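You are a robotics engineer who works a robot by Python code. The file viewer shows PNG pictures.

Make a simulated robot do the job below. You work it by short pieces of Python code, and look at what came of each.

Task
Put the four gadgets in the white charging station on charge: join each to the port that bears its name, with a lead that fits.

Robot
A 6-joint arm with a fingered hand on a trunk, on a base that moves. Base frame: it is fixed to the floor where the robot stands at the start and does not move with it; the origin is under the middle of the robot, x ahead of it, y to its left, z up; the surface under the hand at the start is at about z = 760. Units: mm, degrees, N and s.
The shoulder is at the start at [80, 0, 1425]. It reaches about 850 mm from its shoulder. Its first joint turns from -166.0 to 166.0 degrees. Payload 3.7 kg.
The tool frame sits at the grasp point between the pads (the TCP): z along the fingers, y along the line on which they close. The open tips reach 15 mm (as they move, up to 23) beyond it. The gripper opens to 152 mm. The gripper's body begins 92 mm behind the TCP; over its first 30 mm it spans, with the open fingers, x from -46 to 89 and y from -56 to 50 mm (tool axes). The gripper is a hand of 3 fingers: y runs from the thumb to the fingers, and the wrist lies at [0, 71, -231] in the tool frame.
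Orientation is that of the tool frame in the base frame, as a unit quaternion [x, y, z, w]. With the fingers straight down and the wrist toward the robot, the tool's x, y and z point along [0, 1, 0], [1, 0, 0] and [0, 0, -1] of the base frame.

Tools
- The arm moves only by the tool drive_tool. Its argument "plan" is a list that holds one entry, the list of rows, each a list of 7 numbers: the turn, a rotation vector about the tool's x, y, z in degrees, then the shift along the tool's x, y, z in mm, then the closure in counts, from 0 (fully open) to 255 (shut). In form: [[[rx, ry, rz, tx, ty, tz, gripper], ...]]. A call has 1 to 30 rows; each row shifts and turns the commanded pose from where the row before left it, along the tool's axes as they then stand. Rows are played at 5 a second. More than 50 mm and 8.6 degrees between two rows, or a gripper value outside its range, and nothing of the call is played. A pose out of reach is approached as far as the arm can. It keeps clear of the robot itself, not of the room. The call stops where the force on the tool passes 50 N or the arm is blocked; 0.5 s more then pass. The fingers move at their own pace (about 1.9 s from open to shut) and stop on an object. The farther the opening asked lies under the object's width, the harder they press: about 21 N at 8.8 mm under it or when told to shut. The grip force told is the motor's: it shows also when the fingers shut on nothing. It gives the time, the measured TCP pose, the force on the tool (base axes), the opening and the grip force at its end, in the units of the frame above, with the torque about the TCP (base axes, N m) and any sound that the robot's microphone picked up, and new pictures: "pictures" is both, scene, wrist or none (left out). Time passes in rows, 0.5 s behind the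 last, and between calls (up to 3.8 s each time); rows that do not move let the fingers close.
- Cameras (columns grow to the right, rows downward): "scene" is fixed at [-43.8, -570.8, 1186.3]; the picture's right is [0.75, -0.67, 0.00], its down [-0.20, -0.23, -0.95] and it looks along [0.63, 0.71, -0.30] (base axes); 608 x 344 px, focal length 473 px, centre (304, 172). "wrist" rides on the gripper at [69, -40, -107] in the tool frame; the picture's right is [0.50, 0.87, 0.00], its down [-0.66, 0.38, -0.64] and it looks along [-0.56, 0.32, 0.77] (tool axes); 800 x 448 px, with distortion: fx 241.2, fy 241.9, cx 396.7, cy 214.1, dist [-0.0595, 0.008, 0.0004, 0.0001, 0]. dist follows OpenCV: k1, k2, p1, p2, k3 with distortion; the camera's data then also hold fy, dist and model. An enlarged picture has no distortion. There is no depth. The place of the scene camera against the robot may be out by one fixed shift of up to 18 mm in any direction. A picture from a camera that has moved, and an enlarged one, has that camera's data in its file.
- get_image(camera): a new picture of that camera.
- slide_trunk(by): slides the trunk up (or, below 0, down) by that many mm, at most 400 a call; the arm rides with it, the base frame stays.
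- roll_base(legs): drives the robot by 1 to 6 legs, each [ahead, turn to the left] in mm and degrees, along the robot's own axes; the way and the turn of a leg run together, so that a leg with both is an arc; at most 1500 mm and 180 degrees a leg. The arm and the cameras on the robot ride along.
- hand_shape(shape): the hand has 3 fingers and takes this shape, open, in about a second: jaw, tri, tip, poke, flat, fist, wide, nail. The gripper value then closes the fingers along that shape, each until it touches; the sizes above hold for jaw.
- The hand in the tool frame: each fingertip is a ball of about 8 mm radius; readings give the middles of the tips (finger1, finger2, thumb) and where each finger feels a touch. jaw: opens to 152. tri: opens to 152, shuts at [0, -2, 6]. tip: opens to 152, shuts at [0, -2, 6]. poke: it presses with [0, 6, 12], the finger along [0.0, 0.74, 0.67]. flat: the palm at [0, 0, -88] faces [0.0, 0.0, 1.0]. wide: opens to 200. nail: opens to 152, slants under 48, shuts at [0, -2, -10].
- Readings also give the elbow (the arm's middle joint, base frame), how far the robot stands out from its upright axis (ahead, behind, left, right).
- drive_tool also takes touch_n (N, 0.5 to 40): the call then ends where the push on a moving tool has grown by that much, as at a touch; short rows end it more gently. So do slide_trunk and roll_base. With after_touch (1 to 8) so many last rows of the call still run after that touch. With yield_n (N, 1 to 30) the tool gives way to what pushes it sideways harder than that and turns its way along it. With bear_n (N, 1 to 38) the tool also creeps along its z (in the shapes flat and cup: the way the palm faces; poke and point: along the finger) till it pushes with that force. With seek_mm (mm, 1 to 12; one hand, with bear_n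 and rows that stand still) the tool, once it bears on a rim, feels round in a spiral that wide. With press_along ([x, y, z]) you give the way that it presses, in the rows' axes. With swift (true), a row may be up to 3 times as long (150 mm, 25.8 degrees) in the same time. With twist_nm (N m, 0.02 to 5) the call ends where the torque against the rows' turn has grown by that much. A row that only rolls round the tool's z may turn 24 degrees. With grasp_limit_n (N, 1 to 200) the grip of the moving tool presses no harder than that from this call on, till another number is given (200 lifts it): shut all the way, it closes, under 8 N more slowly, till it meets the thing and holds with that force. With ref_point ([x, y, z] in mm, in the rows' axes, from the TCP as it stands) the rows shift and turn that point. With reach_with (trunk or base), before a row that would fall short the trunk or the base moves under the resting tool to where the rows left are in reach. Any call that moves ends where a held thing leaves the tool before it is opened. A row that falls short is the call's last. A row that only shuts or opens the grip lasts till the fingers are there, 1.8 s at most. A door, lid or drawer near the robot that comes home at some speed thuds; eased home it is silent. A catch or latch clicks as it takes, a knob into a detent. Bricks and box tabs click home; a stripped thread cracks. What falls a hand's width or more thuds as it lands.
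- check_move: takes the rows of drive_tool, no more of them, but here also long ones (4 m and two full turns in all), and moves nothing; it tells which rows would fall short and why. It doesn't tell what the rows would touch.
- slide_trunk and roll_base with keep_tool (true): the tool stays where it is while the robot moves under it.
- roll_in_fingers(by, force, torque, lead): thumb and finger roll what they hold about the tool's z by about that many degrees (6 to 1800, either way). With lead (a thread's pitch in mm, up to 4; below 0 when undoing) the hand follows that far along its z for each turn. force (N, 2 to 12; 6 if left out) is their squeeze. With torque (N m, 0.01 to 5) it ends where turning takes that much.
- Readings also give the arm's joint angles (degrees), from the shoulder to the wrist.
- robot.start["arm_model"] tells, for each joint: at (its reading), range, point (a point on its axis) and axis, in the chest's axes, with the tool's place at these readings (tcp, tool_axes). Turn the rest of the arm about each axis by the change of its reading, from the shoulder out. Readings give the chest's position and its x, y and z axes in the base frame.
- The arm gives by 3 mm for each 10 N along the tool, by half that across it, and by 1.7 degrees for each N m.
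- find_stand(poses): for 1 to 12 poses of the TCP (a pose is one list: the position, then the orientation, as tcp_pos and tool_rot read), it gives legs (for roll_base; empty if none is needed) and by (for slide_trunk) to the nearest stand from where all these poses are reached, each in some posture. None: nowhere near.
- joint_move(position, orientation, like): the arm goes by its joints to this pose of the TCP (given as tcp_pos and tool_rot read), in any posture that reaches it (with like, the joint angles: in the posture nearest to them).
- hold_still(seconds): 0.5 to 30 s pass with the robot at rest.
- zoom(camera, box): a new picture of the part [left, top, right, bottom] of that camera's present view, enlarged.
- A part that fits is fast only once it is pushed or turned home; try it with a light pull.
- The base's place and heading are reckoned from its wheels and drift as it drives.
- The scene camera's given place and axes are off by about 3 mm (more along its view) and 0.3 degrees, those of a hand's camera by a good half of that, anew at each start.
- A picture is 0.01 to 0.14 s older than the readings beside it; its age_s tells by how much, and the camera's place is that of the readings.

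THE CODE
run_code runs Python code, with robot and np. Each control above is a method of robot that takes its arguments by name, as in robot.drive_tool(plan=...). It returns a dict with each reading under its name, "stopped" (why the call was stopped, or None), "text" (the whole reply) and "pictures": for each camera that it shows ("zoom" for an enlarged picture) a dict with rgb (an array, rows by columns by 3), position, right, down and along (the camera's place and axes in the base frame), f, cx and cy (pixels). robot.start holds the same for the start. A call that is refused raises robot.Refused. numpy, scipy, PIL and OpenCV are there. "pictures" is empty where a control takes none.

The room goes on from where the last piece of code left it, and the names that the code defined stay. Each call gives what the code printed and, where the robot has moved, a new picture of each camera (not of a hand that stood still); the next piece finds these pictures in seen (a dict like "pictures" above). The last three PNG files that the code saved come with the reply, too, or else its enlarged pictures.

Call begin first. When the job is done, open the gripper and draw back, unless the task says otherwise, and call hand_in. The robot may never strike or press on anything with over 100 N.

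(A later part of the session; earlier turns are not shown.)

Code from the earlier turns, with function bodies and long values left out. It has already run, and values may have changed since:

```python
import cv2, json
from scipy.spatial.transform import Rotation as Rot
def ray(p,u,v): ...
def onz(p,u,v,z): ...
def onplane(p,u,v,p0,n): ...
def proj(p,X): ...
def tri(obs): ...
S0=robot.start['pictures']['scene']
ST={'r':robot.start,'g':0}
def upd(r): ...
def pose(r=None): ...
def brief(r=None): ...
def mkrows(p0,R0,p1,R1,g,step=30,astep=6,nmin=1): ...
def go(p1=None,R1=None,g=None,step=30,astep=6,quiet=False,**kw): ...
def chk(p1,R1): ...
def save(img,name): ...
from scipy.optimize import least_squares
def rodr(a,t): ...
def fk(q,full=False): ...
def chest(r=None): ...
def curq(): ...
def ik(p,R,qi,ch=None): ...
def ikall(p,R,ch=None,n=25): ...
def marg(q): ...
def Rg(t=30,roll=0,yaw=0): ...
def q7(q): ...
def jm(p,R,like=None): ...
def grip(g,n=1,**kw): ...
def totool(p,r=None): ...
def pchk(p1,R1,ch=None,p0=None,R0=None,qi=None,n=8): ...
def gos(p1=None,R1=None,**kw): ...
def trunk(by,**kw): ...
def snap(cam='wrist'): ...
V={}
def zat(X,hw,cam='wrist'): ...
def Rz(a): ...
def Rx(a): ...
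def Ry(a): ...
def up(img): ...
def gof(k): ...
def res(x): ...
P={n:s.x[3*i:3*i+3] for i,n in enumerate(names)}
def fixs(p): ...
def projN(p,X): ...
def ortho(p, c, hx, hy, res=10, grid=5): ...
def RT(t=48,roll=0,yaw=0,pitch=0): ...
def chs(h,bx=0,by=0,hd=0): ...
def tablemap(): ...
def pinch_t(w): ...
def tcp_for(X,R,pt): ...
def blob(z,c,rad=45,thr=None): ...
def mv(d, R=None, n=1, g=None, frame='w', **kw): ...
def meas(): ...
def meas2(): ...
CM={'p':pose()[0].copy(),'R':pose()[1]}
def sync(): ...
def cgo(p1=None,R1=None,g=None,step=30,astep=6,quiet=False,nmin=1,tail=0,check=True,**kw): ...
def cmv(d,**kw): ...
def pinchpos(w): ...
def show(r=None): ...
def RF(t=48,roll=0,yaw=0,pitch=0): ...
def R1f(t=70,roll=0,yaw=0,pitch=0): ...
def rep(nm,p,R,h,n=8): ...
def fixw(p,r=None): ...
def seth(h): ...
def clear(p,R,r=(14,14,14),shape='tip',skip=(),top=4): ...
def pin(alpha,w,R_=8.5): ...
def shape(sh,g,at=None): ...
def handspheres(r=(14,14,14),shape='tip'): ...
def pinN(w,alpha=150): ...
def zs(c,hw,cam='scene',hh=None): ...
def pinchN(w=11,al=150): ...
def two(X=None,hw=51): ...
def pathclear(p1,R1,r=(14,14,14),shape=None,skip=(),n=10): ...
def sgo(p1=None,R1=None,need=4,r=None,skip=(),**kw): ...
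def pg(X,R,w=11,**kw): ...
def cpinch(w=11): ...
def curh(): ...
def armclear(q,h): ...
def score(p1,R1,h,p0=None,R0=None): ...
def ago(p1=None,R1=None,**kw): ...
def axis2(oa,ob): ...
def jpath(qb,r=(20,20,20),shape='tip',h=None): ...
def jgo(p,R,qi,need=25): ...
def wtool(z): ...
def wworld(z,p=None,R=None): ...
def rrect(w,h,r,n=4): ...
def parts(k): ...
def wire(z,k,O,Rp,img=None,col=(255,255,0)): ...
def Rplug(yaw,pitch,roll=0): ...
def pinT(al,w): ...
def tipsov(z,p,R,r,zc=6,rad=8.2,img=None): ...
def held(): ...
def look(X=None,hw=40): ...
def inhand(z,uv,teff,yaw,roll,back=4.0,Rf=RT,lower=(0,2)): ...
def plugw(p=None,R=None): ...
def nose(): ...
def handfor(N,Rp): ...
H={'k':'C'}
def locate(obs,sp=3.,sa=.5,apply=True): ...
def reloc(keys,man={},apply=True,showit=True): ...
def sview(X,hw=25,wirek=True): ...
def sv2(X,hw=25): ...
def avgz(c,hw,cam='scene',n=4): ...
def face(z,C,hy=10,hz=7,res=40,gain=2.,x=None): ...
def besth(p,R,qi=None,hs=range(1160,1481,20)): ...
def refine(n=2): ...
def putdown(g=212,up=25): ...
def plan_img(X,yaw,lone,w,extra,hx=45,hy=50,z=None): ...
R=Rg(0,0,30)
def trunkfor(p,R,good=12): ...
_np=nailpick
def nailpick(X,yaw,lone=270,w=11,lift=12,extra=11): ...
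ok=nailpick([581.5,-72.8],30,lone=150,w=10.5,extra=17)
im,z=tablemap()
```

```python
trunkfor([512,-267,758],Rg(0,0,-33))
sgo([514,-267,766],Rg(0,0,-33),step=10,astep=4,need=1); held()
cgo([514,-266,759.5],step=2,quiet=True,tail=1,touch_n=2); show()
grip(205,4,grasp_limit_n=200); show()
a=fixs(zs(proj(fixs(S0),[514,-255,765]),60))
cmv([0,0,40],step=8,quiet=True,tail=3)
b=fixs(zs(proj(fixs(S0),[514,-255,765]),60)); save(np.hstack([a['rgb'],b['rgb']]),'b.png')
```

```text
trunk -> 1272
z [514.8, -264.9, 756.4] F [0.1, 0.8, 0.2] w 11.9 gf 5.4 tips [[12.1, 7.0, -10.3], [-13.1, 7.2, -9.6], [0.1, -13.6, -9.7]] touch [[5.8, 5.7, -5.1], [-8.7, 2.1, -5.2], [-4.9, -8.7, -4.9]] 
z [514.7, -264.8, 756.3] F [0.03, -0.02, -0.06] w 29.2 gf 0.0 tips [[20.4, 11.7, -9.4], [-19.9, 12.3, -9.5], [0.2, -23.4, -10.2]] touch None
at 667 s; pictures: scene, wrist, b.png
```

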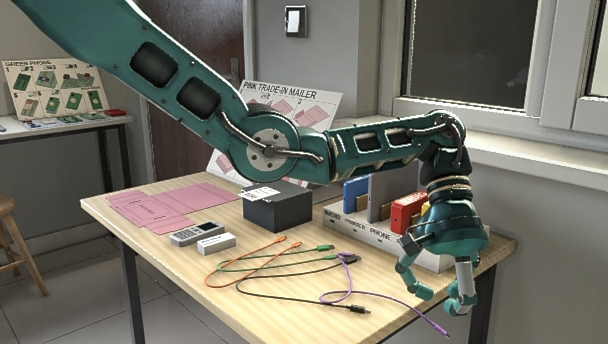

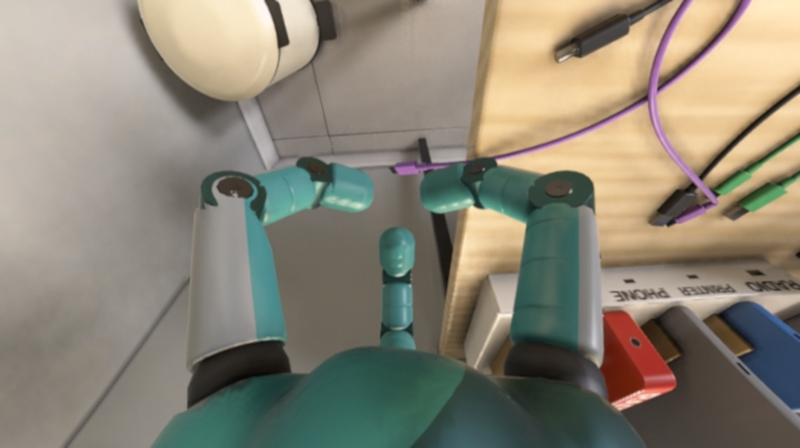

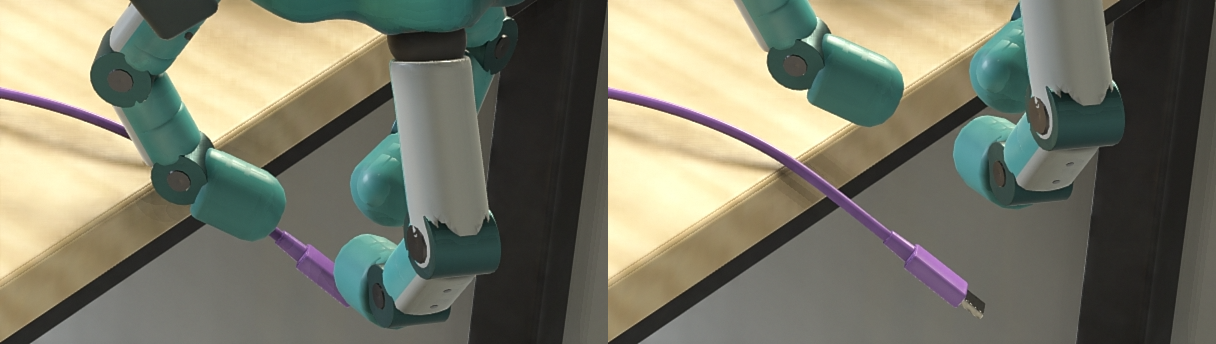

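```python
refine(1)
X0=np.array([516,-262,748.])
V['a']=wworld(zat(X0,45)); V['s']=fixs(zs(proj(fixs(S0),X0),30))
save(V['a']['rgb'],'a.png'); save(V['s']['rgb'],'b.png')
```

```text
refine [-0.03  0.17 -2.93] [ 0.22 -0.07 -0.24]
at 668 s; pictures: scene, wrist, a.png, b.png
```

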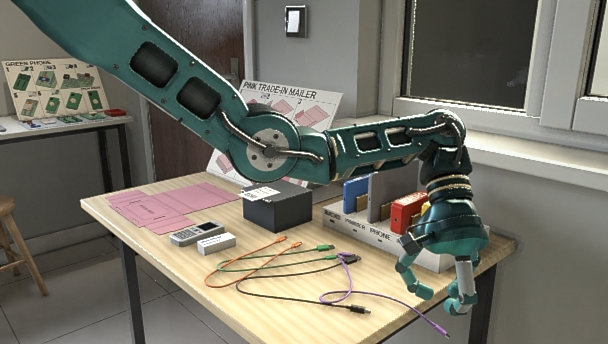

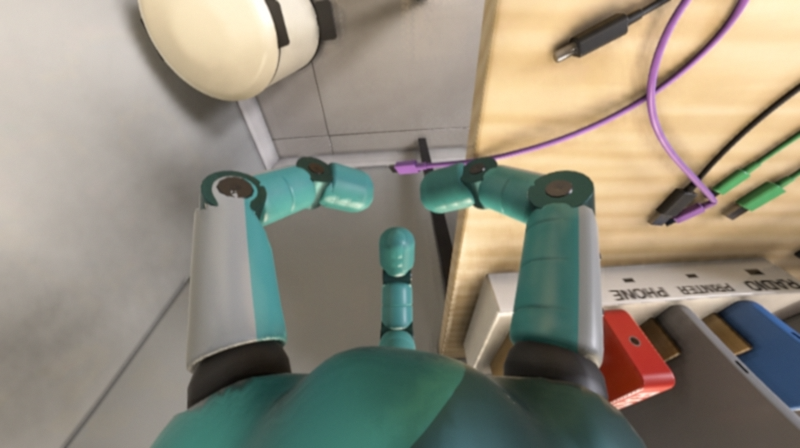

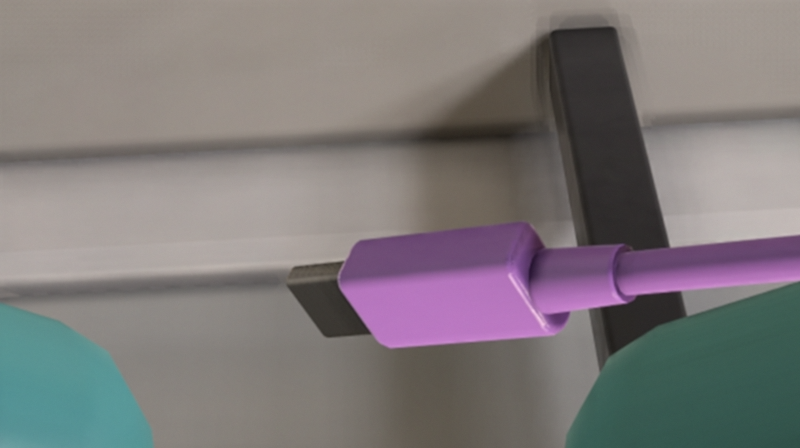

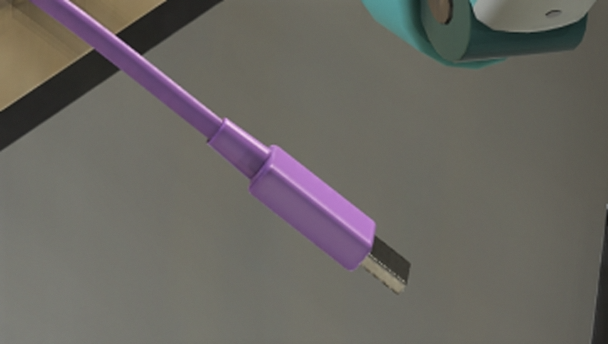

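```python
A,d,yw,pt=axis2([(V['a'],624,274),(V['s'],217,130)],[(V['a'],311,301),(V['s'],405,279)])
Rp=Rplug(yw,pt); O=A+9*d; nrm=Rp.apply([0,0,1])
save(np.hstack([wire(V['a'],'C',O,Rp)[52:396],wire(V['s'],'C',O,Rp)]),'a.png')
for te in (45,50,55,60,65):
    Rq=R1f(te,0,yw,pt); p=tcp_for(O+8*d-1*nrm,Rq,[0,0,5]); print(te,p.round(1),clear(p,Rq,(18,18,18),top=2),clear(p,Rq,(12,12,12),top=1),besth(p,Rq,[25,20,60,20,-80,100],hs=range(1240,1461,30)))
for te in (68,72,76):
  for k in('pRADIO','pPRINTER','pPHONE','pREADER'):
    Rq=R1f(te); p=tcp_for(P[k]+[-10,0,0],Rq,[0,0,5]); print(te,k,clear(p,Rq,(12,12,12),top=3),besth(p,Rq,[5,10,90,20,-50,80],hs=range(1160,1461,30)))
```

```text
A [ 518.31 -244.98  752.09] [0.08 0.08] B [ 529.45 -271.26  734.53] [0.43 0.43] L 33.5 yaw -67.0 pitch -31.6
45 [ 523.3 -256.8  747.2] [(-1.3, 'table', 'th1'), (9.3, 'table', 'th2')] [(1.5, 'table', 'th1')] (36.9, 1300, [35.0, 30.0, 58.0, 34.0, -78.0, 84.0])
50 [ 523.1 -256.4  747.1] [(-3.6, 'table', 'th1'), (6.1, 'table', 'th2')] [(-0.6, 'table', 'th1')] (39.5, 1330, [33.0, 28.0, 55.0, 32.0, -69.0, 80.0])
55 [ 523.  -256.   746.9] [(-5.2, 'table', 'th1'), (2.7, 'table', 'th2')] [(-3.9, 'table', 'th1')] (44.6, 1330, [32.0, 24.0, 61.0, 29.0, -66.0, 80.0])
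60 [ 522.8 -255.6  746.7] [(-7.1, 'table', 'th1'), (-1.0, 'table', 'th2')] [(-7.1, 'table', 'th1')] (48.4, 1330, [30.0, 21.0, 64.0, 27.0, -62.0, 80.0])
65 [ 522.7 -255.3  746.5] [(-10.5, 'table', 'th1'), (-5.0, 'table', 'th2')] [(-10.3, 'table', 'th1')] (51.0, 1330, [29.0, 18.0, 67.0, 24.0, -58.0, 80.0])
68 pRADIO [(-4.8, 'station', 'f10'), (1.9, 'station', 'f20'), (1.9, 'station', 'th0')] (64.4, 1280, [-4.0, 8.0, 80.0, 43.0, -50.0, 25.0])
68 pPRINTER [(-5.4, 'station', 'f10'), (1.4, 'station', 'f20'), (1.4, 'station', 'th0')] (57.4, 1280, [7.0, 8.0, 80.0, 48.0, -58.0, 16.0])
68 pPHONE [(-5.4, 'station', 'f10'), (1.3, 'station', 'f20'), (1.3, 'station', 'th0')] (51.6, 1310, [18.0, 12.0, 68.0, 55.0, -61.0, 1.0])
68 pREADER [(-5.6, 'station', 'f10'), (1.1, 'station', 'f20'), (1.1, 'station', 'th0')] (43.8, 1310, [27.0, 17.0, 60.0, 56.0, -67.0, -7.0])
72 pRADIO [(-4.1, 'station', 'f10'), (-1.0, 'box', 'cam'), (0.6, 'table', 'f21')] (62.4, 1280, [-4.0, 7.0, 78.0, 47.0, -45.0, 19.0])
72 pPRINTER [(-4.7, 'station', 'f10'), (0.7, 'table', 'f21'), (0.7, 'table', 'th1')] (61.6, 1280, [7.0, 7.0, 78.0, 52.0, -53.0, 9.0])
72 pPHONE [(-4.7, 'station', 'f10'), (0.9, 'station', 'f20'), (0.9, 'station', 'th0')] (53.5, 1280, [18.0, 10.0, 74.0, 56.0, -61.0, 1.0])
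72 pREADER [(-4.9, 'station', 'f10'), (0.7, 'station', 'f20'), (0.7, 'station', 'th0')] (46.7, 1280, [28.0, 15.0, 67.0, 58.0, -68.0, -7.0])
76 pRADIO [(-6.9, 'box', 'cam'), (-3.3, 'station', 'f10'), (-2.4, 'table', 'f22')] (50.7, 1280, [-4.0, 6.0, 76.0, 52.0, -40.0, 11.0])
76 pPRINTER [(-3.9, 'station', 'f10'), (-2.3, 'table', 'f22'), (-2.3, 'table', 'th2')] (50.9, 1280, [8.0, 7.0, 75.0, 57.0, -49.0, 1.0])
76 pPHONE [(-3.9, 'station', 'f10'), (-2.1, 'table', 'f22'), (-2.1, 'table', 'th2')] (51.0, 1280, [19.0, 9.0, 71.0, 60.0, -58.0, -6.0])
76 pREADER [(-4.1, 'station', 'f10'), (-2.2, 'table', 'f22'), (-2.2, 'table', 'th2')] (48.1, 1280, [28.0, 15.0, 64.0, 62.0, -66.0, -14.0])
at 668 s; pictures: a.png
```

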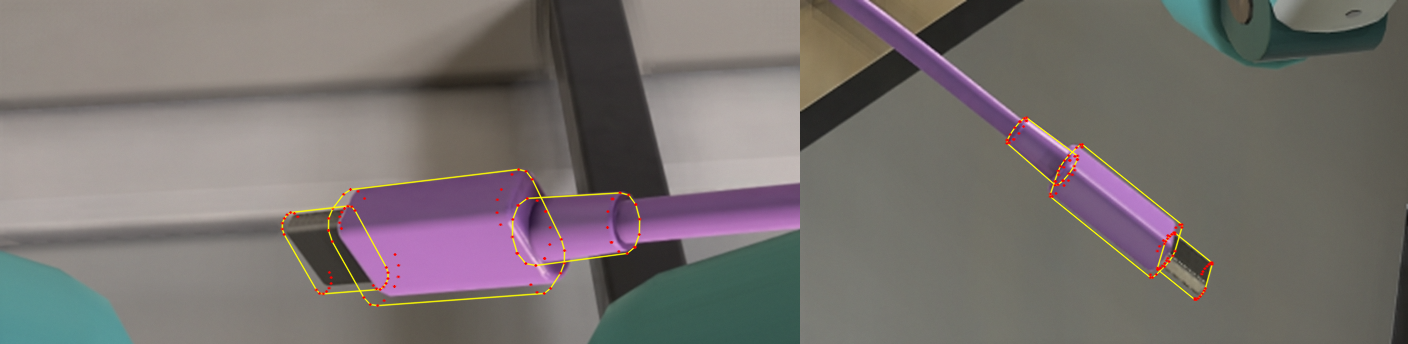

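```python
for dy in (0,-10,-18,-25):
  for ro in (0,5):
    out=[]
    for te in (45,50,55,60):
        Rq=Rp*Rz(dy)*R1f(te,ro); p=tcp_for(O+9*d-1.5*nrm,Rq,[0,0,5]); c=clear(p,Rq,(16.5,16.5,16.5),top=1)[0]; out.append((te,c[0],c[2]))
    print(dy,ro,out)
```

```text
0 0 [(45, -0.5, 'th1'), (50, -2.5, 'th1'), (55, -4.9, 'th1'), (60, -8.1, 'th1')]
0 5 [(45, 2.1, 'th1'), (50, -0.4, 'th1'), (55, -2.4, 'th1'), (60, -5.2, 'th1')]
-10 0 [(45, -0.1, 'th1'), (50, -3.7, 'th1'), (55, -7.1, 'th1'), (60, -9.4, 'th1')]
-10 5 [(45, 3.4, 'th1'), (50, -0.3, 'th1'), (55, -4.0, 'th1'), (60, -7.4, 'th1')]
-18 0 [(45, 1.1, 'th1'), (50, -2.8, 'th2'), (55, -6.7, 'th2'), (60, -10.4, 'th2')]
-18 5 [(45, 3.9, 'th1'), (50, 0.6, 'th1'), (55, -3.2, 'th2'), (60, -7.1, 'th2')]
-25 0 [(45, 1.0, 'th2'), (50, -3.3, 'th2'), (55, -7.3, 'th2'), (60, -9.9, 'th2')]
-25 5 [(45, 4.7, 'th2'), (50, 0.2, 'th2'), (55, -4.2, 'th2'), (60, -8.0, 'th2')]
at 668 s; pictures: none, as the robot has not moved
```

```python
def pinlow(al=30,r=14.2): return -np.array([np.cos(np.radians(al)),np.sin(np.radians(al)),0])*r/2+[0,0,5.]
Rq=Rp*R1f(42,2); pq=tcp_for(O+4*d-3.3*nrm,Rq,pinlow()); print(pq,clear(pq,Rq,(17.5,)*3,top=2))
ago([505,-262,850],Rg(0,0,-20),step=25)
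shape('tip',212)
seth(1330) if False else None
q,e=ik(pq+[0,0,70],Rq,[35,30,58,34,-78,84]); print(q,e,curq(),curh(),jpath(q))
for h in (1300,1330,1360): print(h,[ik(pp,Rq,[35,30,58,34,-78,84],chs(h))[0].round() for pp in (pq+[0,0,70],pq)], ik(*pose(),curq(),chs(h)))
```

```text
[ 524.06 -259.29  748.67] [(4.3, 'table', 'th1'), (13.9, 'table', 'th2')]
[ 36.21  31.7   76.74  36.16 -95.97  96.42] 2.2164024182006446e-13 [  23.3   36.7   74.1  -41.5 -103.7 -106.1] 1272.4 (((51.8, 'table', 'th0'), 182, [524.0, -259.0, 819.0]), 166, 819.0)
1300 [array([ 36.,  31.,  72.,  36., -91.,  93.]), array([ 36.,  32.,  55.,  37., -79.,  84.])] (array([  23.26,   35.9 ,   69.41,  -40.89,  -99.71, -102.39]), np.float64(1.3485997135748526e-11))
1330 [array([ 36.,  31.,  65.,  36., -86.,  89.]), array([ 36.,  34.,  44.,  38., -72.,  78.])] (array([ 23.26,  35.39,  63.81, -40.38, -95.08, -98.38]), np.float64(1.723546876036945e-13))
1360 [array([ 36.,  32.,  58.,  37., -81.,  85.]), array([ 36.,  40.,  25.,  42., -62.,  69.])] (array([ 23.26,  35.6 ,  56.9 , -40.19, -89.96, -94.05]), np.float64(4.434128340791171e-13))
at 673 s; pictures: scene, wrist
```

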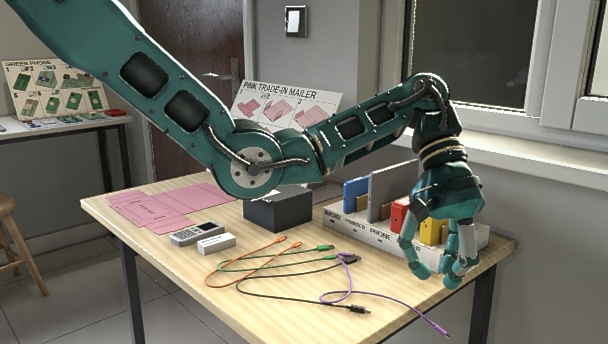

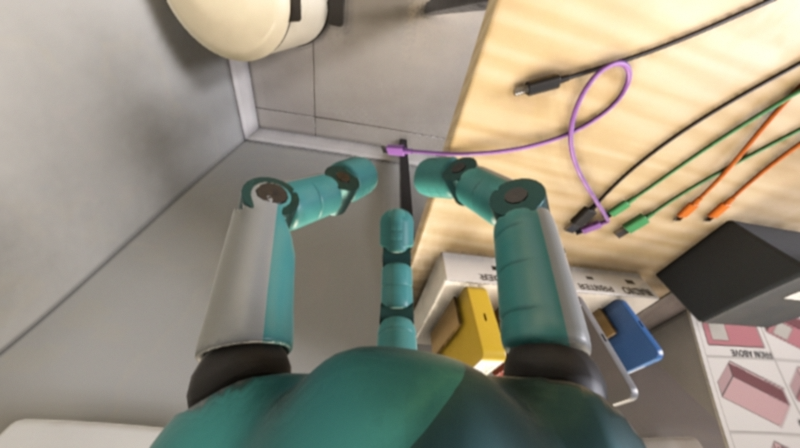

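```python
seth(1300)
jgo(pq+[0,0,70],Rq,[36,31,72,36,-91,93]); refine(1)
sgo(pq+[0,0,24],Rq,step=15,tail=2); refine(2)
def ov2(O,Rp,k='C',hw=67,hs=34,c=None):
    zw=wworld(zs([397,175] if c is None else c,hw,'wrist')); z2=fixs(zs(proj(fixs(S0),O+[0,0,6]),hs)); V['w'],V['os']=zw,z2
    out=[]
    for z in (zw,z2):
        im=wire(z,k,O,Rp)
        for t in ST['r']['fingertips']:
            c_=CM['p']+CM['R'].apply(t); u=proj(z,c_); cv2.circle(im,tuple(u.astype(int)),int(z['f']*8.5/((c_-z['position'])@z['along'])),(0,255,255),1)
        out.append(im)
    save(out[0],'a.png'); save(cv2.resize(out[1],None,fx=1.5,fy=1.5,interpolation=cv2.INTER_CUBIC),'b.png')
ov2(O,Rp,hw=90)
```

```text
jpath [ 36.  31.  72.  36. -92.  93.] (((51.8, 'table', 'th0'), 206, [524.0, -259.0, 819.0]), 166, 819.0)
refine [-0.13 -0.07  0.5 ] [-0.    0.01  0.1 ]
refine [ 0.5  -0.45 -0.29] [-0.24 -0.24 -0.24]
at 683 s; pictures: scene, wrist, a.png, b.png
```

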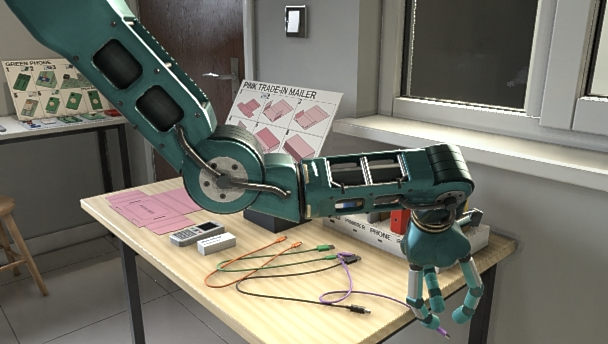

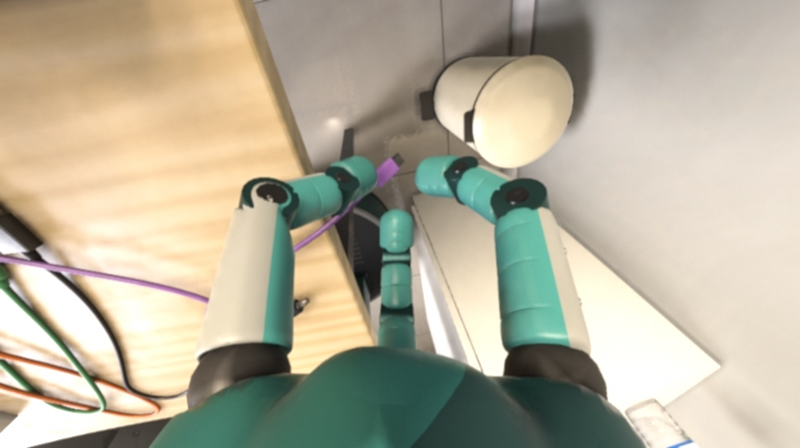

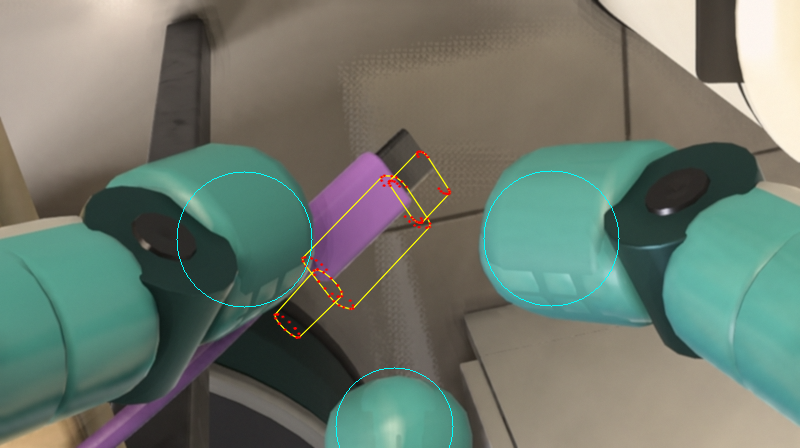

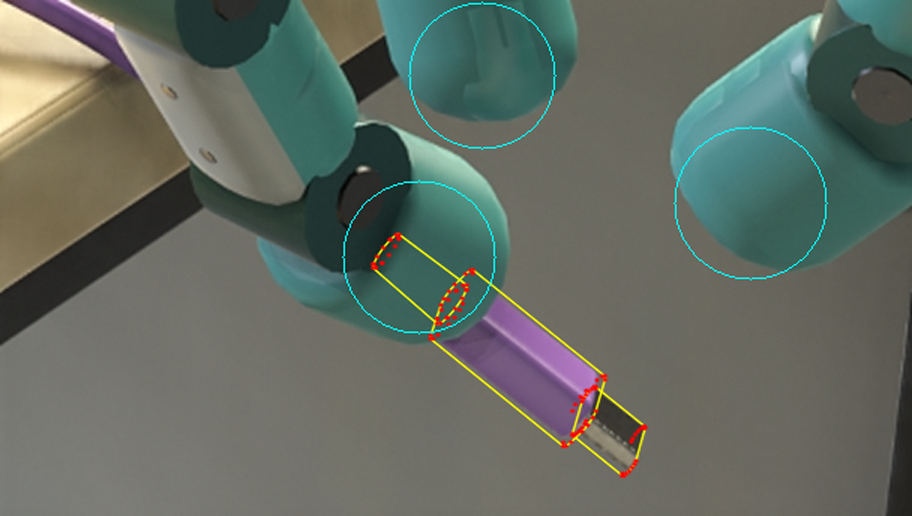

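```python
def fixo(z):
    q=dict(z); q['position']=np.array(z['position'])+2.5*np.array(z['down']); return q
for obs in ([(V['w'],417,149),(fixo(V['s']),405,279)],[(V['w'],417,149),(V['a'],311,301)],[(V['w'],417,149),(fixo(V['s']),405,279),(V['a'],311,301)],[(fixo(V['s']),405,279),(V['a'],311,301)]):
    print(tri(obs))
print(A+33.7*d)
```

```text
(array([ 532.14, -270.21,  729.93]), array([0.26, 0.26]))
(array([ 531.85, -270.64,  729.45]), array([0.61, 0.61]))
(array([ 531.9 , -270.6 ,  729.92]), array([0.62, 0.22, 0.67]))
(array([ 531.05, -271.14,  730.92]), array([0.05, 0.05]))
[ 529.51 -271.4   734.43]
at 683 s; pictures: none, as the robot has not moved
```

```python
A,d,yw,pt=axis2([(V['a'],624,274),(fixo(V['s']),217,130)],[(V['a'],311,301),(fixo(V['s']),405,279)])
Rp=Rplug(yw,pt); nrm=Rp.apply([0,0,1]); O=np.array([531.9,-270.6,729.9])-24.6*d
Rq=Rp*R1f(42,2); pq=tcp_for(O+4*d-3.3*nrm,Rq,pinlow()); print(pq,clear(pq,Rq,(17.5,)*3,top=2),clear(pq,Rq,(20,)*3,top=1))
cgo(pq+10*nrm+[0,0,3],Rq,step=5,quiet=True,tail=1)
r=cgo(pq+2.5*nrm,Rq,step=2,quiet=True,tail=2,touch_n=2.5); show()
def ov2(O,Rp,k='C',hw=67,hs=34,c=None,fx=lambda z:z,plain=False):
    zw=wworld(zs([397,185] if c is None else c,hw,'wrist')); z2=fx(fixs(zs(proj(fixs(S0),O+[0,0,6]),hs))); V['w'],V['os']=zw,z2
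    out=[]
    for z in (zw,z2):
        im=z['rgb'].copy() if plain else wire(z,k,O,Rp)
        for t in ([] if plain else ST['r']['fingertips']):
            c_=CM['p']+CM['R'].apply(t); u=proj(z,c_); cv2.circle(im,tuple(u.astype(int)),int(z['f']*8.5/((c_-z['position'])@z['along'])),(0,255,255),1)
        out.append(im)
    save(out[0],'a.png'); save(cv2.resize(out[1],None,fx=1.5,fy=1.5,interpolation=cv2.INTER_CUBIC),'b.png')
ov2(O,Rp,fx=fixo)
```

```text
A [ 520.38 -244.31  747.92] [0.22 0.22] B [ 531.05 -271.14  730.92] [0.05 0.05] L 33.5 yaw -68.3 pitch -30.5
[ 526.65 -258.19  743.82] [(1.5, 'table', 'th1'), (8.4, 'table', 'th2')] [(0.4, 'table', 'th1')]
z [527.9, -259.5, 746.7] F [0.04, -0.06, 0.3] w 26.0 gf 0.1 tips [[18.4, 11.2, 6.5], [-18.2, 9.7, 6.1], [-0.5, -22.0, 6.0]] touch None
at 686 s; pictures: scene, wrist, a.png, b.png
```

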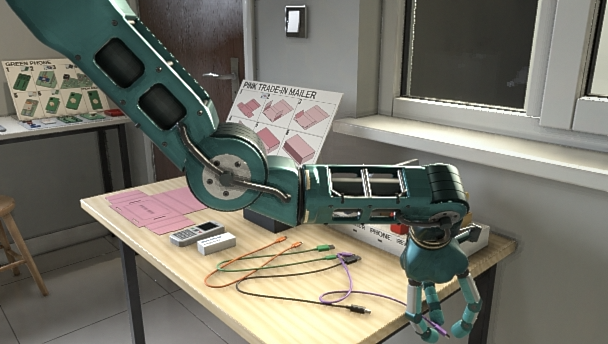

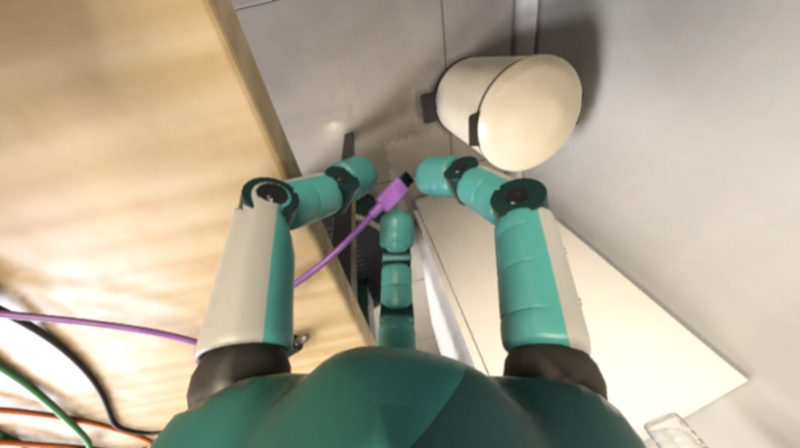

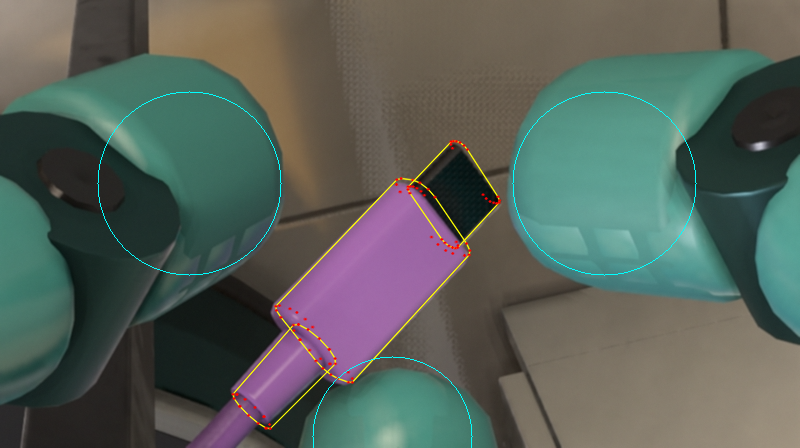

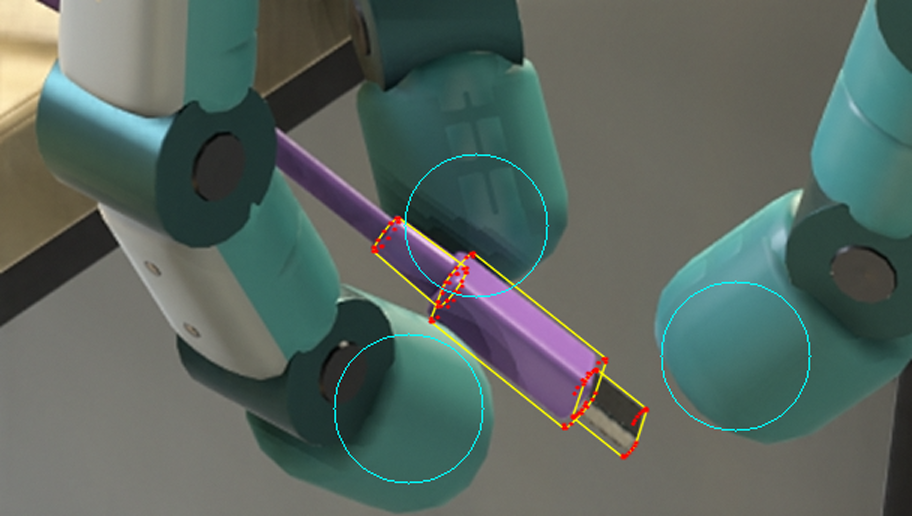

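```python
r=cgo(pq,Rq,g=221,step=1.3,quiet=True,tail=3); show()
a=zs([397,185],50,'wrist')['rgb']
if abs(np.array(r['mean force'])).max()<3:
    grip(255,4,grasp_limit_n=4); show()
ov2(O,Rp,fx=fixo,hw=50,plain=True); save(np.hstack([a,V['w']['rgb']]),'a.png')
```

```text
z [526.5, -257.5, 743.5] F [-0.07, 0.09, -0.22] w 20.1 gf 0.1 tips [[15.4, 8.9, 6.6], [-15.7, 9.3, 7.3], [0.1, -18.6, 5.8]] touch None 
z [526.4, -257.4, 743.4] F [-0.05, 0.05, 0.04] w 7.6 gf 3.2 tips [[7.7, 4.8, 5.5], [-11.1, 5.8, 6.0], [0.2, -11.0, 5.9]] touch [[2.2, 3.9, 8.4], [-5.8, 2.5, 4.8], [-1.3, -6.0, 5.0]]
at 689 s; pictures: scene, wrist, b.png, a.png
```

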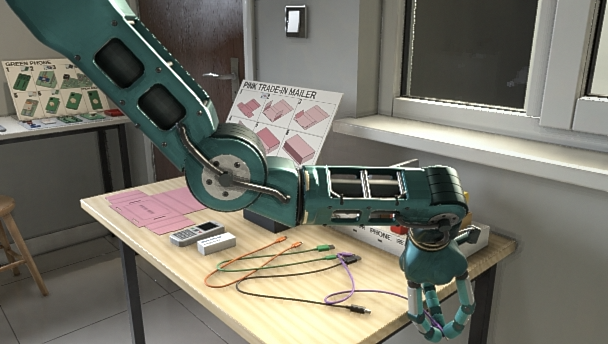

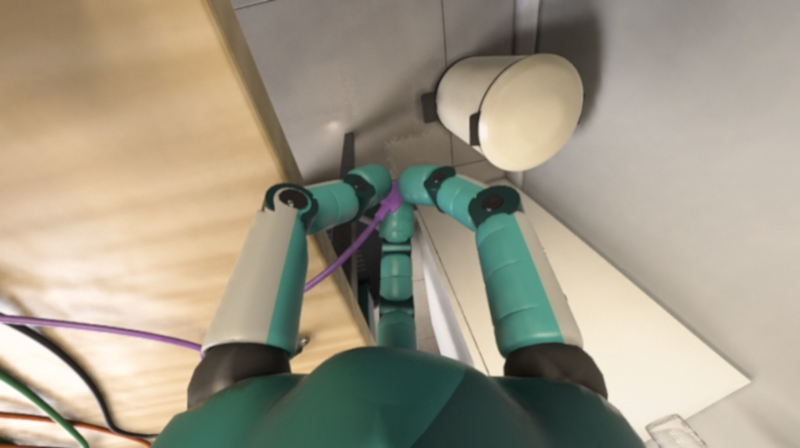

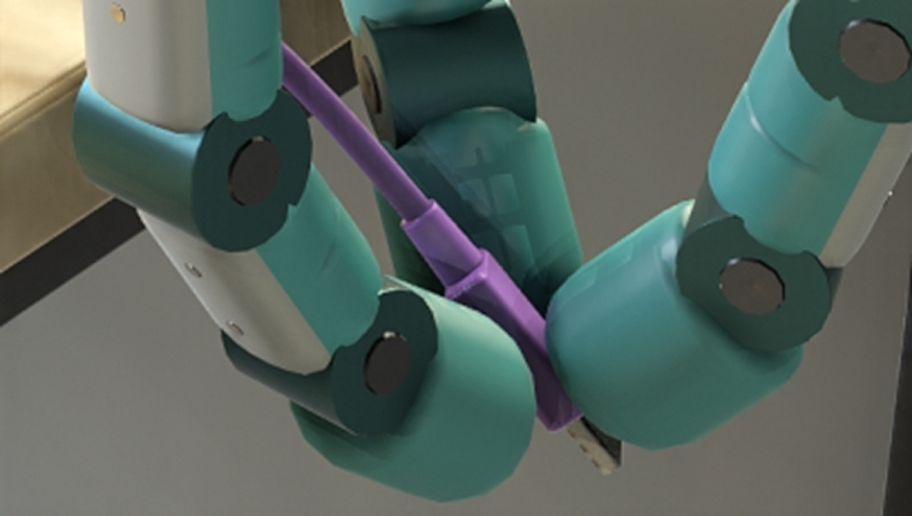

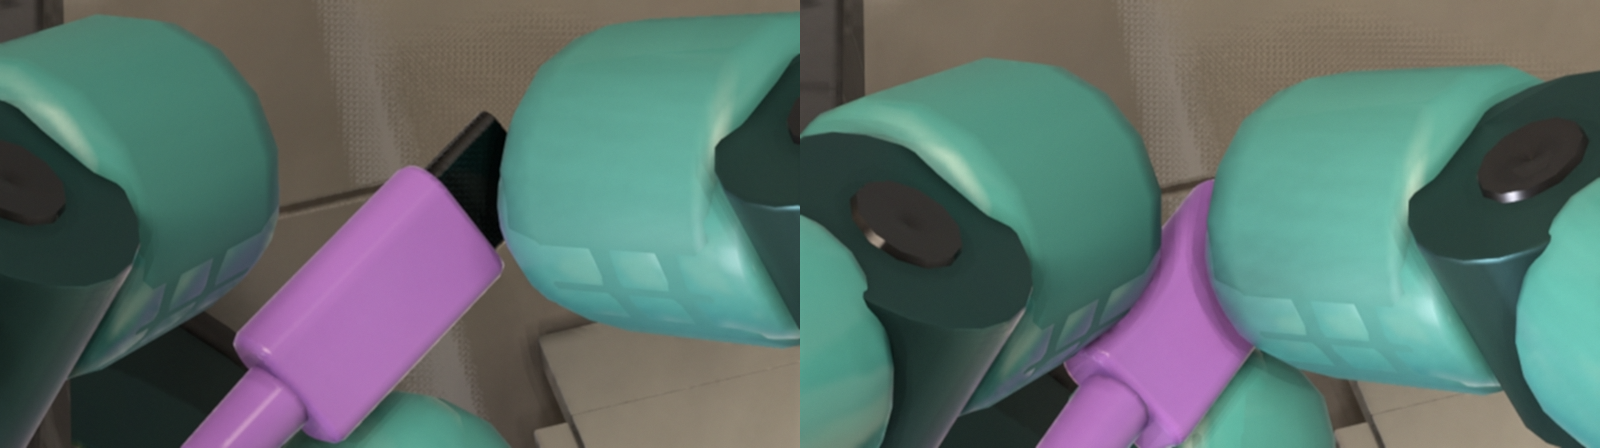

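```python
sgo(CM['p']+[2,-14,8],Rp*R1f(52,1),step=5,astep=3,need=1); show()
sgo(CM['p']+[0,-6,14],Rplug(-66,-22)*R1f(62,0),step=5,astep=3,need=1); show()
ov2(CM['p']-[0,0,14],Rp,fx=fixo,hw=50,plain=True); a0,b0=V['w']['rgb'],V['os']['rgb']
grip(255,4,grasp_limit_n=8); show()
ov2(CM['p']-[0,0,14],Rp,fx=fixo,hw=50,plain=True); save(np.hstack([a0,V['w']['rgb']]),'a.png'); save(np.hstack([b0,V['os']['rgb']]),'b.png')
```

```text
z [529.8, -271.3, 753.8] F [-0.4, 0.7, -0.7] w 7.5 gf 3.2 tips [[7.7, 4.8, 5.5], [-11.1, 5.8, 6.0], [0.2, -11.0, 5.9]] touch [[2.9, 3.6, 9.7], [-5.1, 2.3, 4.3], [-1.5, -6.1, 4.6]] 
z [528.7, -278.2, 766.9] F [0.6, -0.3, -0.1] w 7.8 gf 2.9 tips [[7.7, 4.8, 5.5], [-11.1, 5.8, 6.0], [0.2, -11.0, 5.9]] touch [[3.3, 3.9, 9.9], [-5.2, 3.6, 4.9], [-1.2, -5.8, 4.4]] 
z [528.8, -278.2, 766.4] F [0.01, 0.16, 0.08] w 7.4 gf 5.8 tips [[7.7, 4.8, 5.5], [-10.0, 6.2, 6.3], [-0.3, -11.1, 5.7]] touch [[3.1, 4.6, 8.3], [-6.0, 3.2, 4.7], [-1.0, -5.7, 4.3]]
at 694 s; pictures: scene, wrist, a.png, b.png
```

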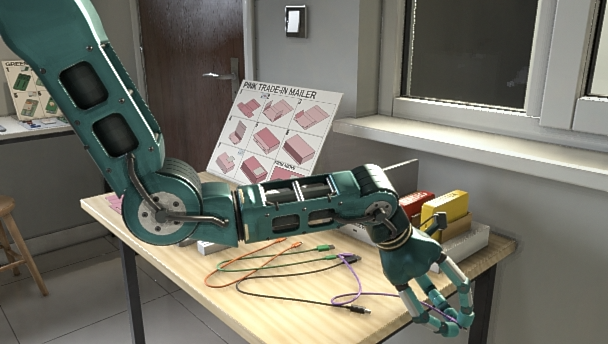

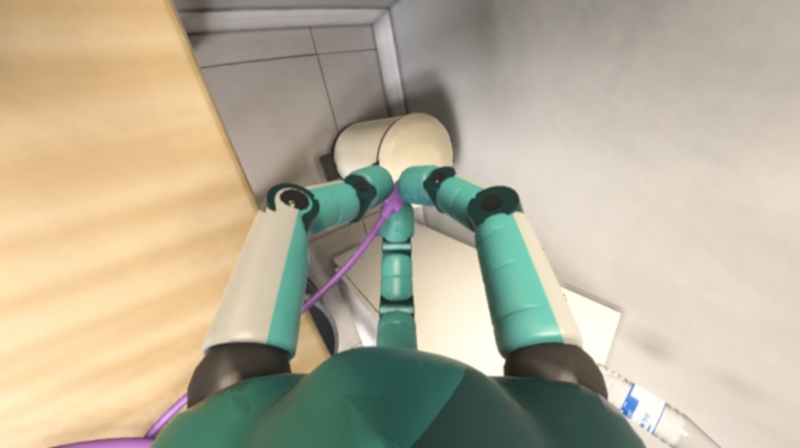

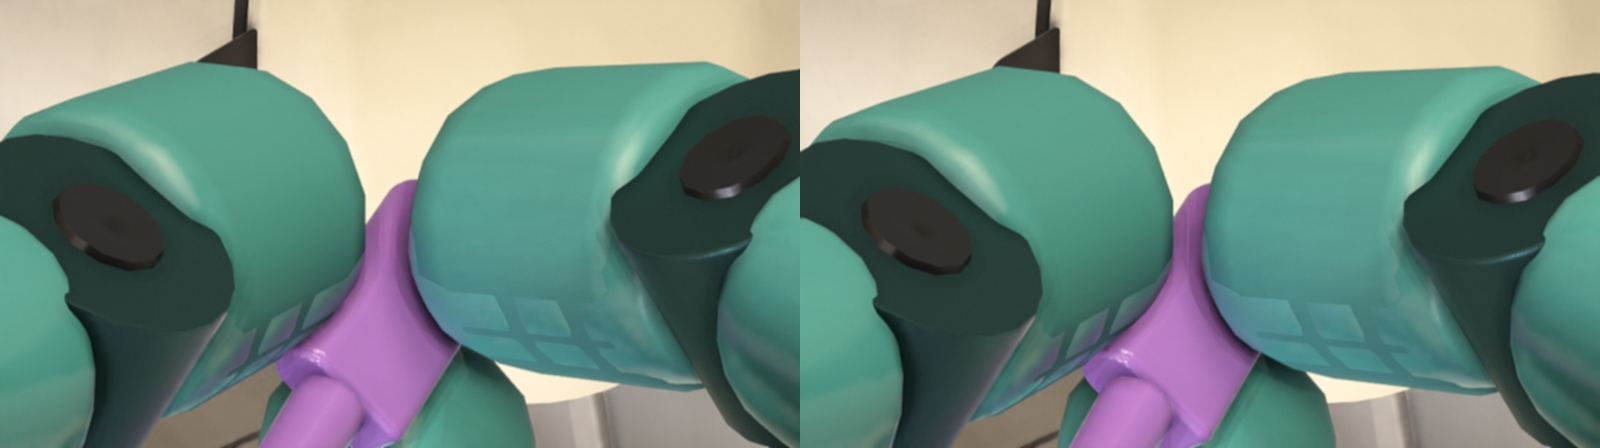

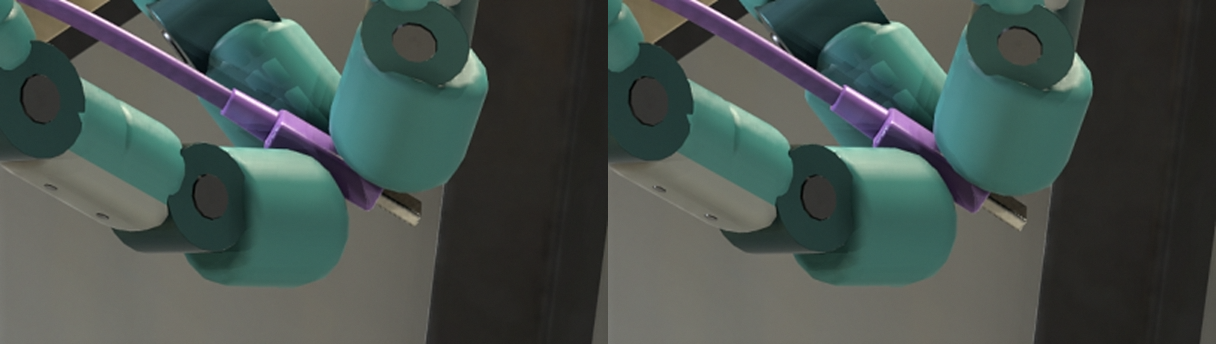

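```python
def fitplug(obs,O0,R0,k='C',sroll=4):
    def f(x):
        R=R0*Rot.from_rotvec(np.radians(x[3:])); O=O0+x[:3]; r=[]
        for z,pt_,uv in obs:
            X=O+R.apply([pt_,0,0] if np.isscalar(pt_) else pt_); dep=(X-z['position'])@z['along']; r+=list((proj(z,X)-uv)*dep/z['f']/.3)
        return np.r_[r,x[:3]/15,x[3]/sroll,x[4:]/30]
    s=least_squares(f,np.zeros(6)); print('fit res mm',(s.fun[:-6]*.3).round(2)); return O0+s.x[:3],R0*Rot.from_rotvec(np.radians(s.x[3:]))
def sethand(O,Rp,k='C'):
    H.update(k=k,O=CM['R'].inv().apply(O-CM['p']),R=CM['R'].inv()*Rp); report()
def report():
    E=(R1f(90)*H['R']).as_euler('ZYX',degrees=True)
    tips=[H['R'].inv().apply(np.array(t)-H['O']).round(1) for t in ST['r']['fingertips']]
    print('in hand: yaw %.1f t_eff %.1f roll %.1f'%(E[0],90-(-E[1]),E[2]),'tips in plug frame',tips)
refine(1)
V['w']=wworld(zs([390,205],50,'wrist')); V['os']=fixo(fixs(zs(proj(fixs(S0),CM['p']-[0,0,6]),34)))
save(V['w']['rgb'],'a.png'); save(cv2.resize(V['os']['rgb'],None,fx=2,fy=2,interpolation=cv2.INTER_CUBIC),'b.png')
```

```text
refine [ 0.08 -0.01  0.38] [ 0.37 -0.16 -0.07]
at 696 s; pictures: scene, wrist, a.png, b.png
```

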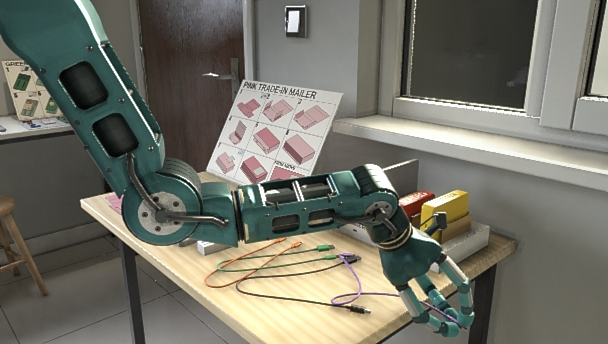

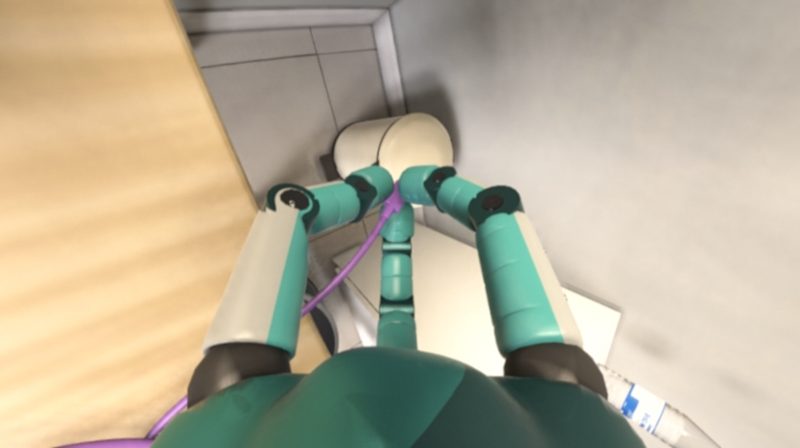

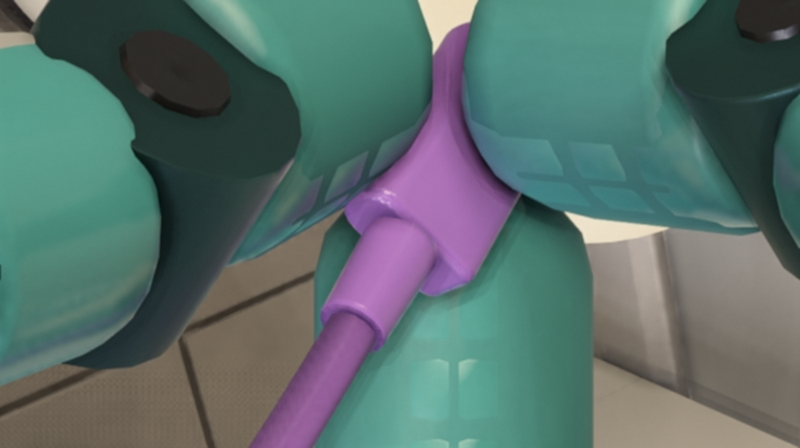

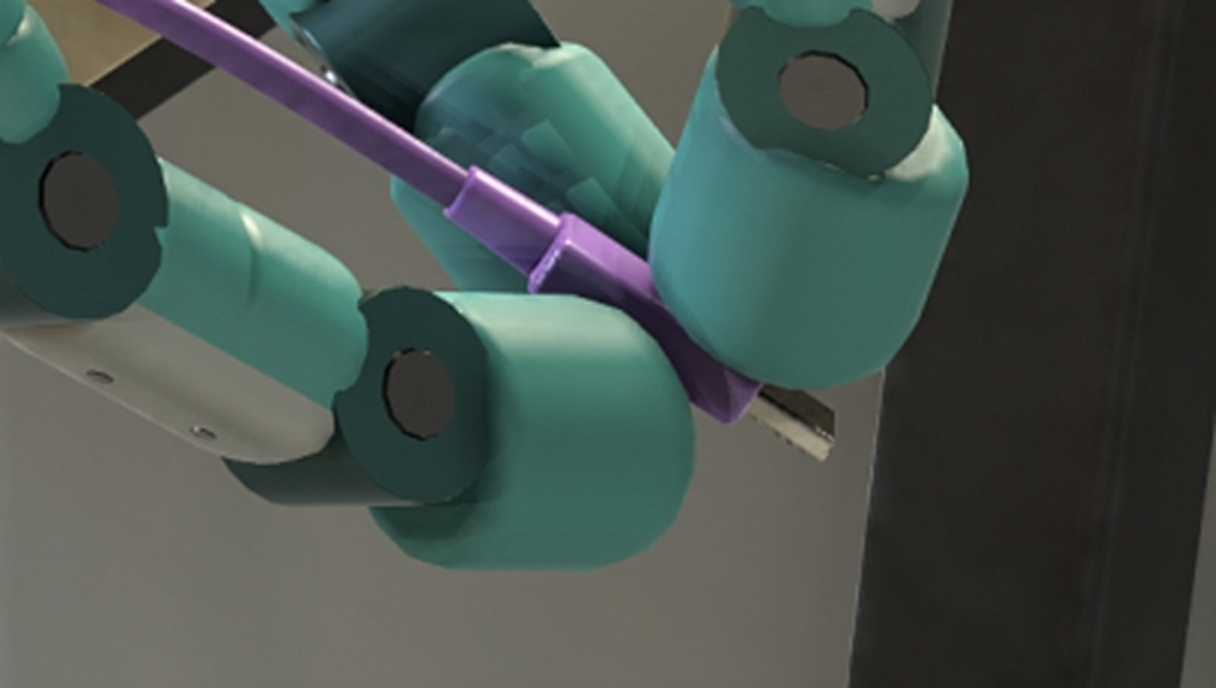

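```python
w,s=V['w'],V['os']
O,Rp=fitplug([(w,-9,(354,328)),(w,0,(408,243)),(s,-9,(230,96.5)),(s,0,(274,126)),(s,24.7,(414.5,217.5))],CM['p'],Rplug(-66,-25))
sethand(O,Rp); print(Rp.as_euler('ZYX',degrees=True))
save(np.hstack([wire(w,'C',O,Rp)[:344],wire(s,'C',O,Rp)]),'a.png')
```

```text
fit res mm [-0.16  0.2   0.25 -0.3  -0.4  -0.2   0.44  0.25 -0.17 -0.03]
in hand: yaw -4.5 t_eff 62.8 roll 1.7 tips in plug frame [array([13.2,  1.2,  7.7]), array([ 8. , -9.2, -5.7]), array([ 5.9, 10.5, -5.5])]
[-70.3   23.01  -1.75]
at 696 s; pictures: a.png
```

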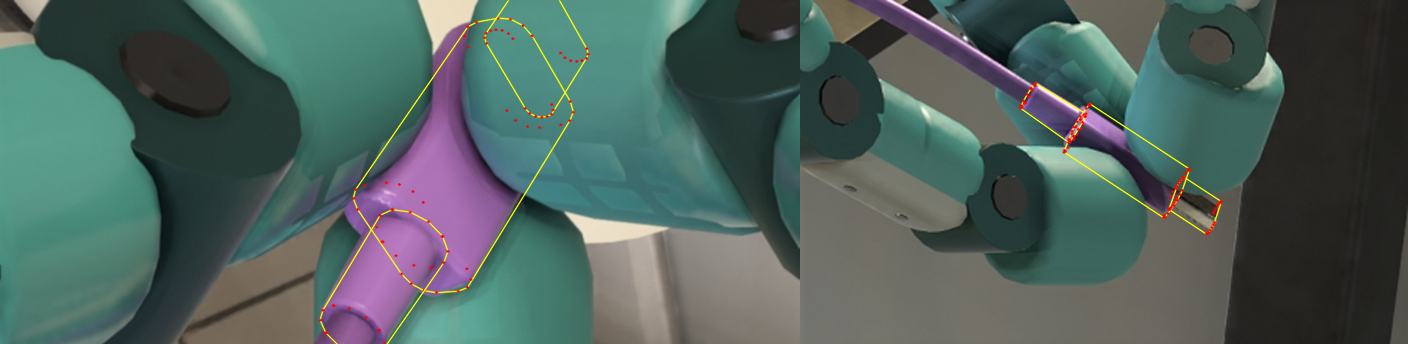

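```python
Rn=R1f(68,0,-74); pn=np.array([531,-292,766.]); print(clear(pn,Rn,(13.5,)*3),clear(pn-5*Rplug(-74,-3).apply([1,0,0]),Rn,(13.5,)*3,top=1))
ago(pn,Rn,step=6,astep=3,need=2); held(); show()
def pair(X=None,fx=fixo,hs=34):
    V['w']=wworld(zs([390,200],50,'wrist')); V['os']=fx(fixs(zs(proj(fixs(S0),CM['p']-[0,0,4] if X is None else X),hs)))
    return np.hstack([cv2.resize(V['w']['rgb'],(614,344),interpolation=cv2.INTER_AREA),V['os']['rgb']])
a=pair()
grip(234,3); show(); b=pair()
save(np.vstack([a,b]),'a.png')
```

```text
[(0.9, 'table', 'th2'), (10.3, 'table', 'f22'), (10.5, 'table', 'f2base'), (10.5, 'table', 'thbase')] [(-1.7, 'table', 'th2')]
Traceback (most recent call last):
  File "code153", line 2, in <module>
    ago(pn,Rn,step=6,astep=3,need=2); held(); show()
    ~~~^^^^^^^^^^^^^^^^^^^^^^^^^^^^^
  File "code90", line 26, in ago
    return sgo(p1,R1,**kw)
  File "code64", line 11, in sgo
    if c[0]<need: raise Exception(f'too close {c}')
                  ^^^^^^^^^^^^^^^^^^^^^^^^^^^^^^^^^
Exception: too close (1.5, 'table', 'th2', np.float64(1.0))
at 696 s; pictures: none, as the robot has not moved
```

```python
for y in (-74,-82,-90):
  for t in (62,66,70):
    Rn=R1f(t,0,y); print(y,t,[(zz,yy,clear(np.array([522,yy+5,zz]),Rn,(13.5,)*3,top=1)[0][0]) for zz in (762,768) for yy in (-292,-304)], score([522,-298,766],Rn,curh()))
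```

```text
-74 62 [(762, -292, 0.8), (762, -304, 8.1), (768, -292, 5.0), (768, -304, 12.4)] 52.82218975221328
-74 66 [(762, -292, -3.5), (762, -304, 3.3), (768, -292, 2.0), (768, -304, 8.6)] 52.82218975221328
-74 70 [(762, -292, -7.1), (762, -304, -1.1), (768, -292, -2.3), (768, -304, 3.7)] 50.26293727749578
-82 62 [(762, -292, 2.3), (762, -304, 9.5), (768, -292, 7.5), (768, -304, 14.7)] 51.049904452336975
-82 66 [(762, -292, -1.5), (762, -304, 4.8), (768, -292, 3.3), (768, -304, 9.8)] 47.98726283515119
-82 70 [(762, -292, -4.2), (762, -304, 0.7), (768, -292, -0.5), (768, -304, 5.2)] 39.32310694262955
-90 62 [(762, -292, 5.2), (762, -304, 12.0), (768, -292, 9.8), (768, -304, 16.8)] 38.15162459742544
-90 66 [(762, -292, 1.3), (762, -304, 7.4), (768, -292, 6.0), (768, -304, 12.1)] 30.800509378296113
-90 70 [(762, -292, -3.9), (762, -304, 1.6), (768, -292, 2.0), (768, -304, 7.3)] 21.899725018199547
at 696 s; pictures: none, as the robot has not moved
```

```python
def pair(X=None,fx=lambda z:z,hs=34):
    V['w']=wworld(zs([390,200],50,'wrist')); V['os']=fx(fixs(zs(proj(fixs(S0),CM['p']-[0,0,4] if X is None else X),hs)))
    return np.hstack([cv2.resize(V['w']['rgb'],(614,344),interpolation=cv2.INTER_AREA),V['os']['rgb']])
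ago([535,-262,788],R1f(55,0,-62),step=10,astep=4,need=2); held()
ago([552,-190,788],R1f(68,0,-45),step=10,astep=4,need=2); held()
ago([552,-185,784],R1f(70,0,-45),step=10,astep=4,need=1.5,tail=2); held(); show()
a=pair()
grip(234,3); show(); b=pair()
save(np.vstack([a,b]),'a.png')
```

```text
z [550.9, -185.1, 785.2] F [-0.32, 0.01, 0.03] w 3.9 gf 7.8 tips [[7.2, 4.7, 6.9], [-6.3, 4.0, 4.8], [0.3, -6.5, 4.1]] touch [[4.3, 4.6, 7.6], [-2.3, 0.9, 4.8], None] 
z [550.9, -185.1, 785.3] F [0.13, 0.0, -0.29] w 11.0 gf 0.1 tips [[10.9, 5.9, 6.4], [-10.1, 6.3, 4.9], [-0.3, -10.8, 4.0]] touch None
at 702 s; pictures: scene, wrist, a.png
```

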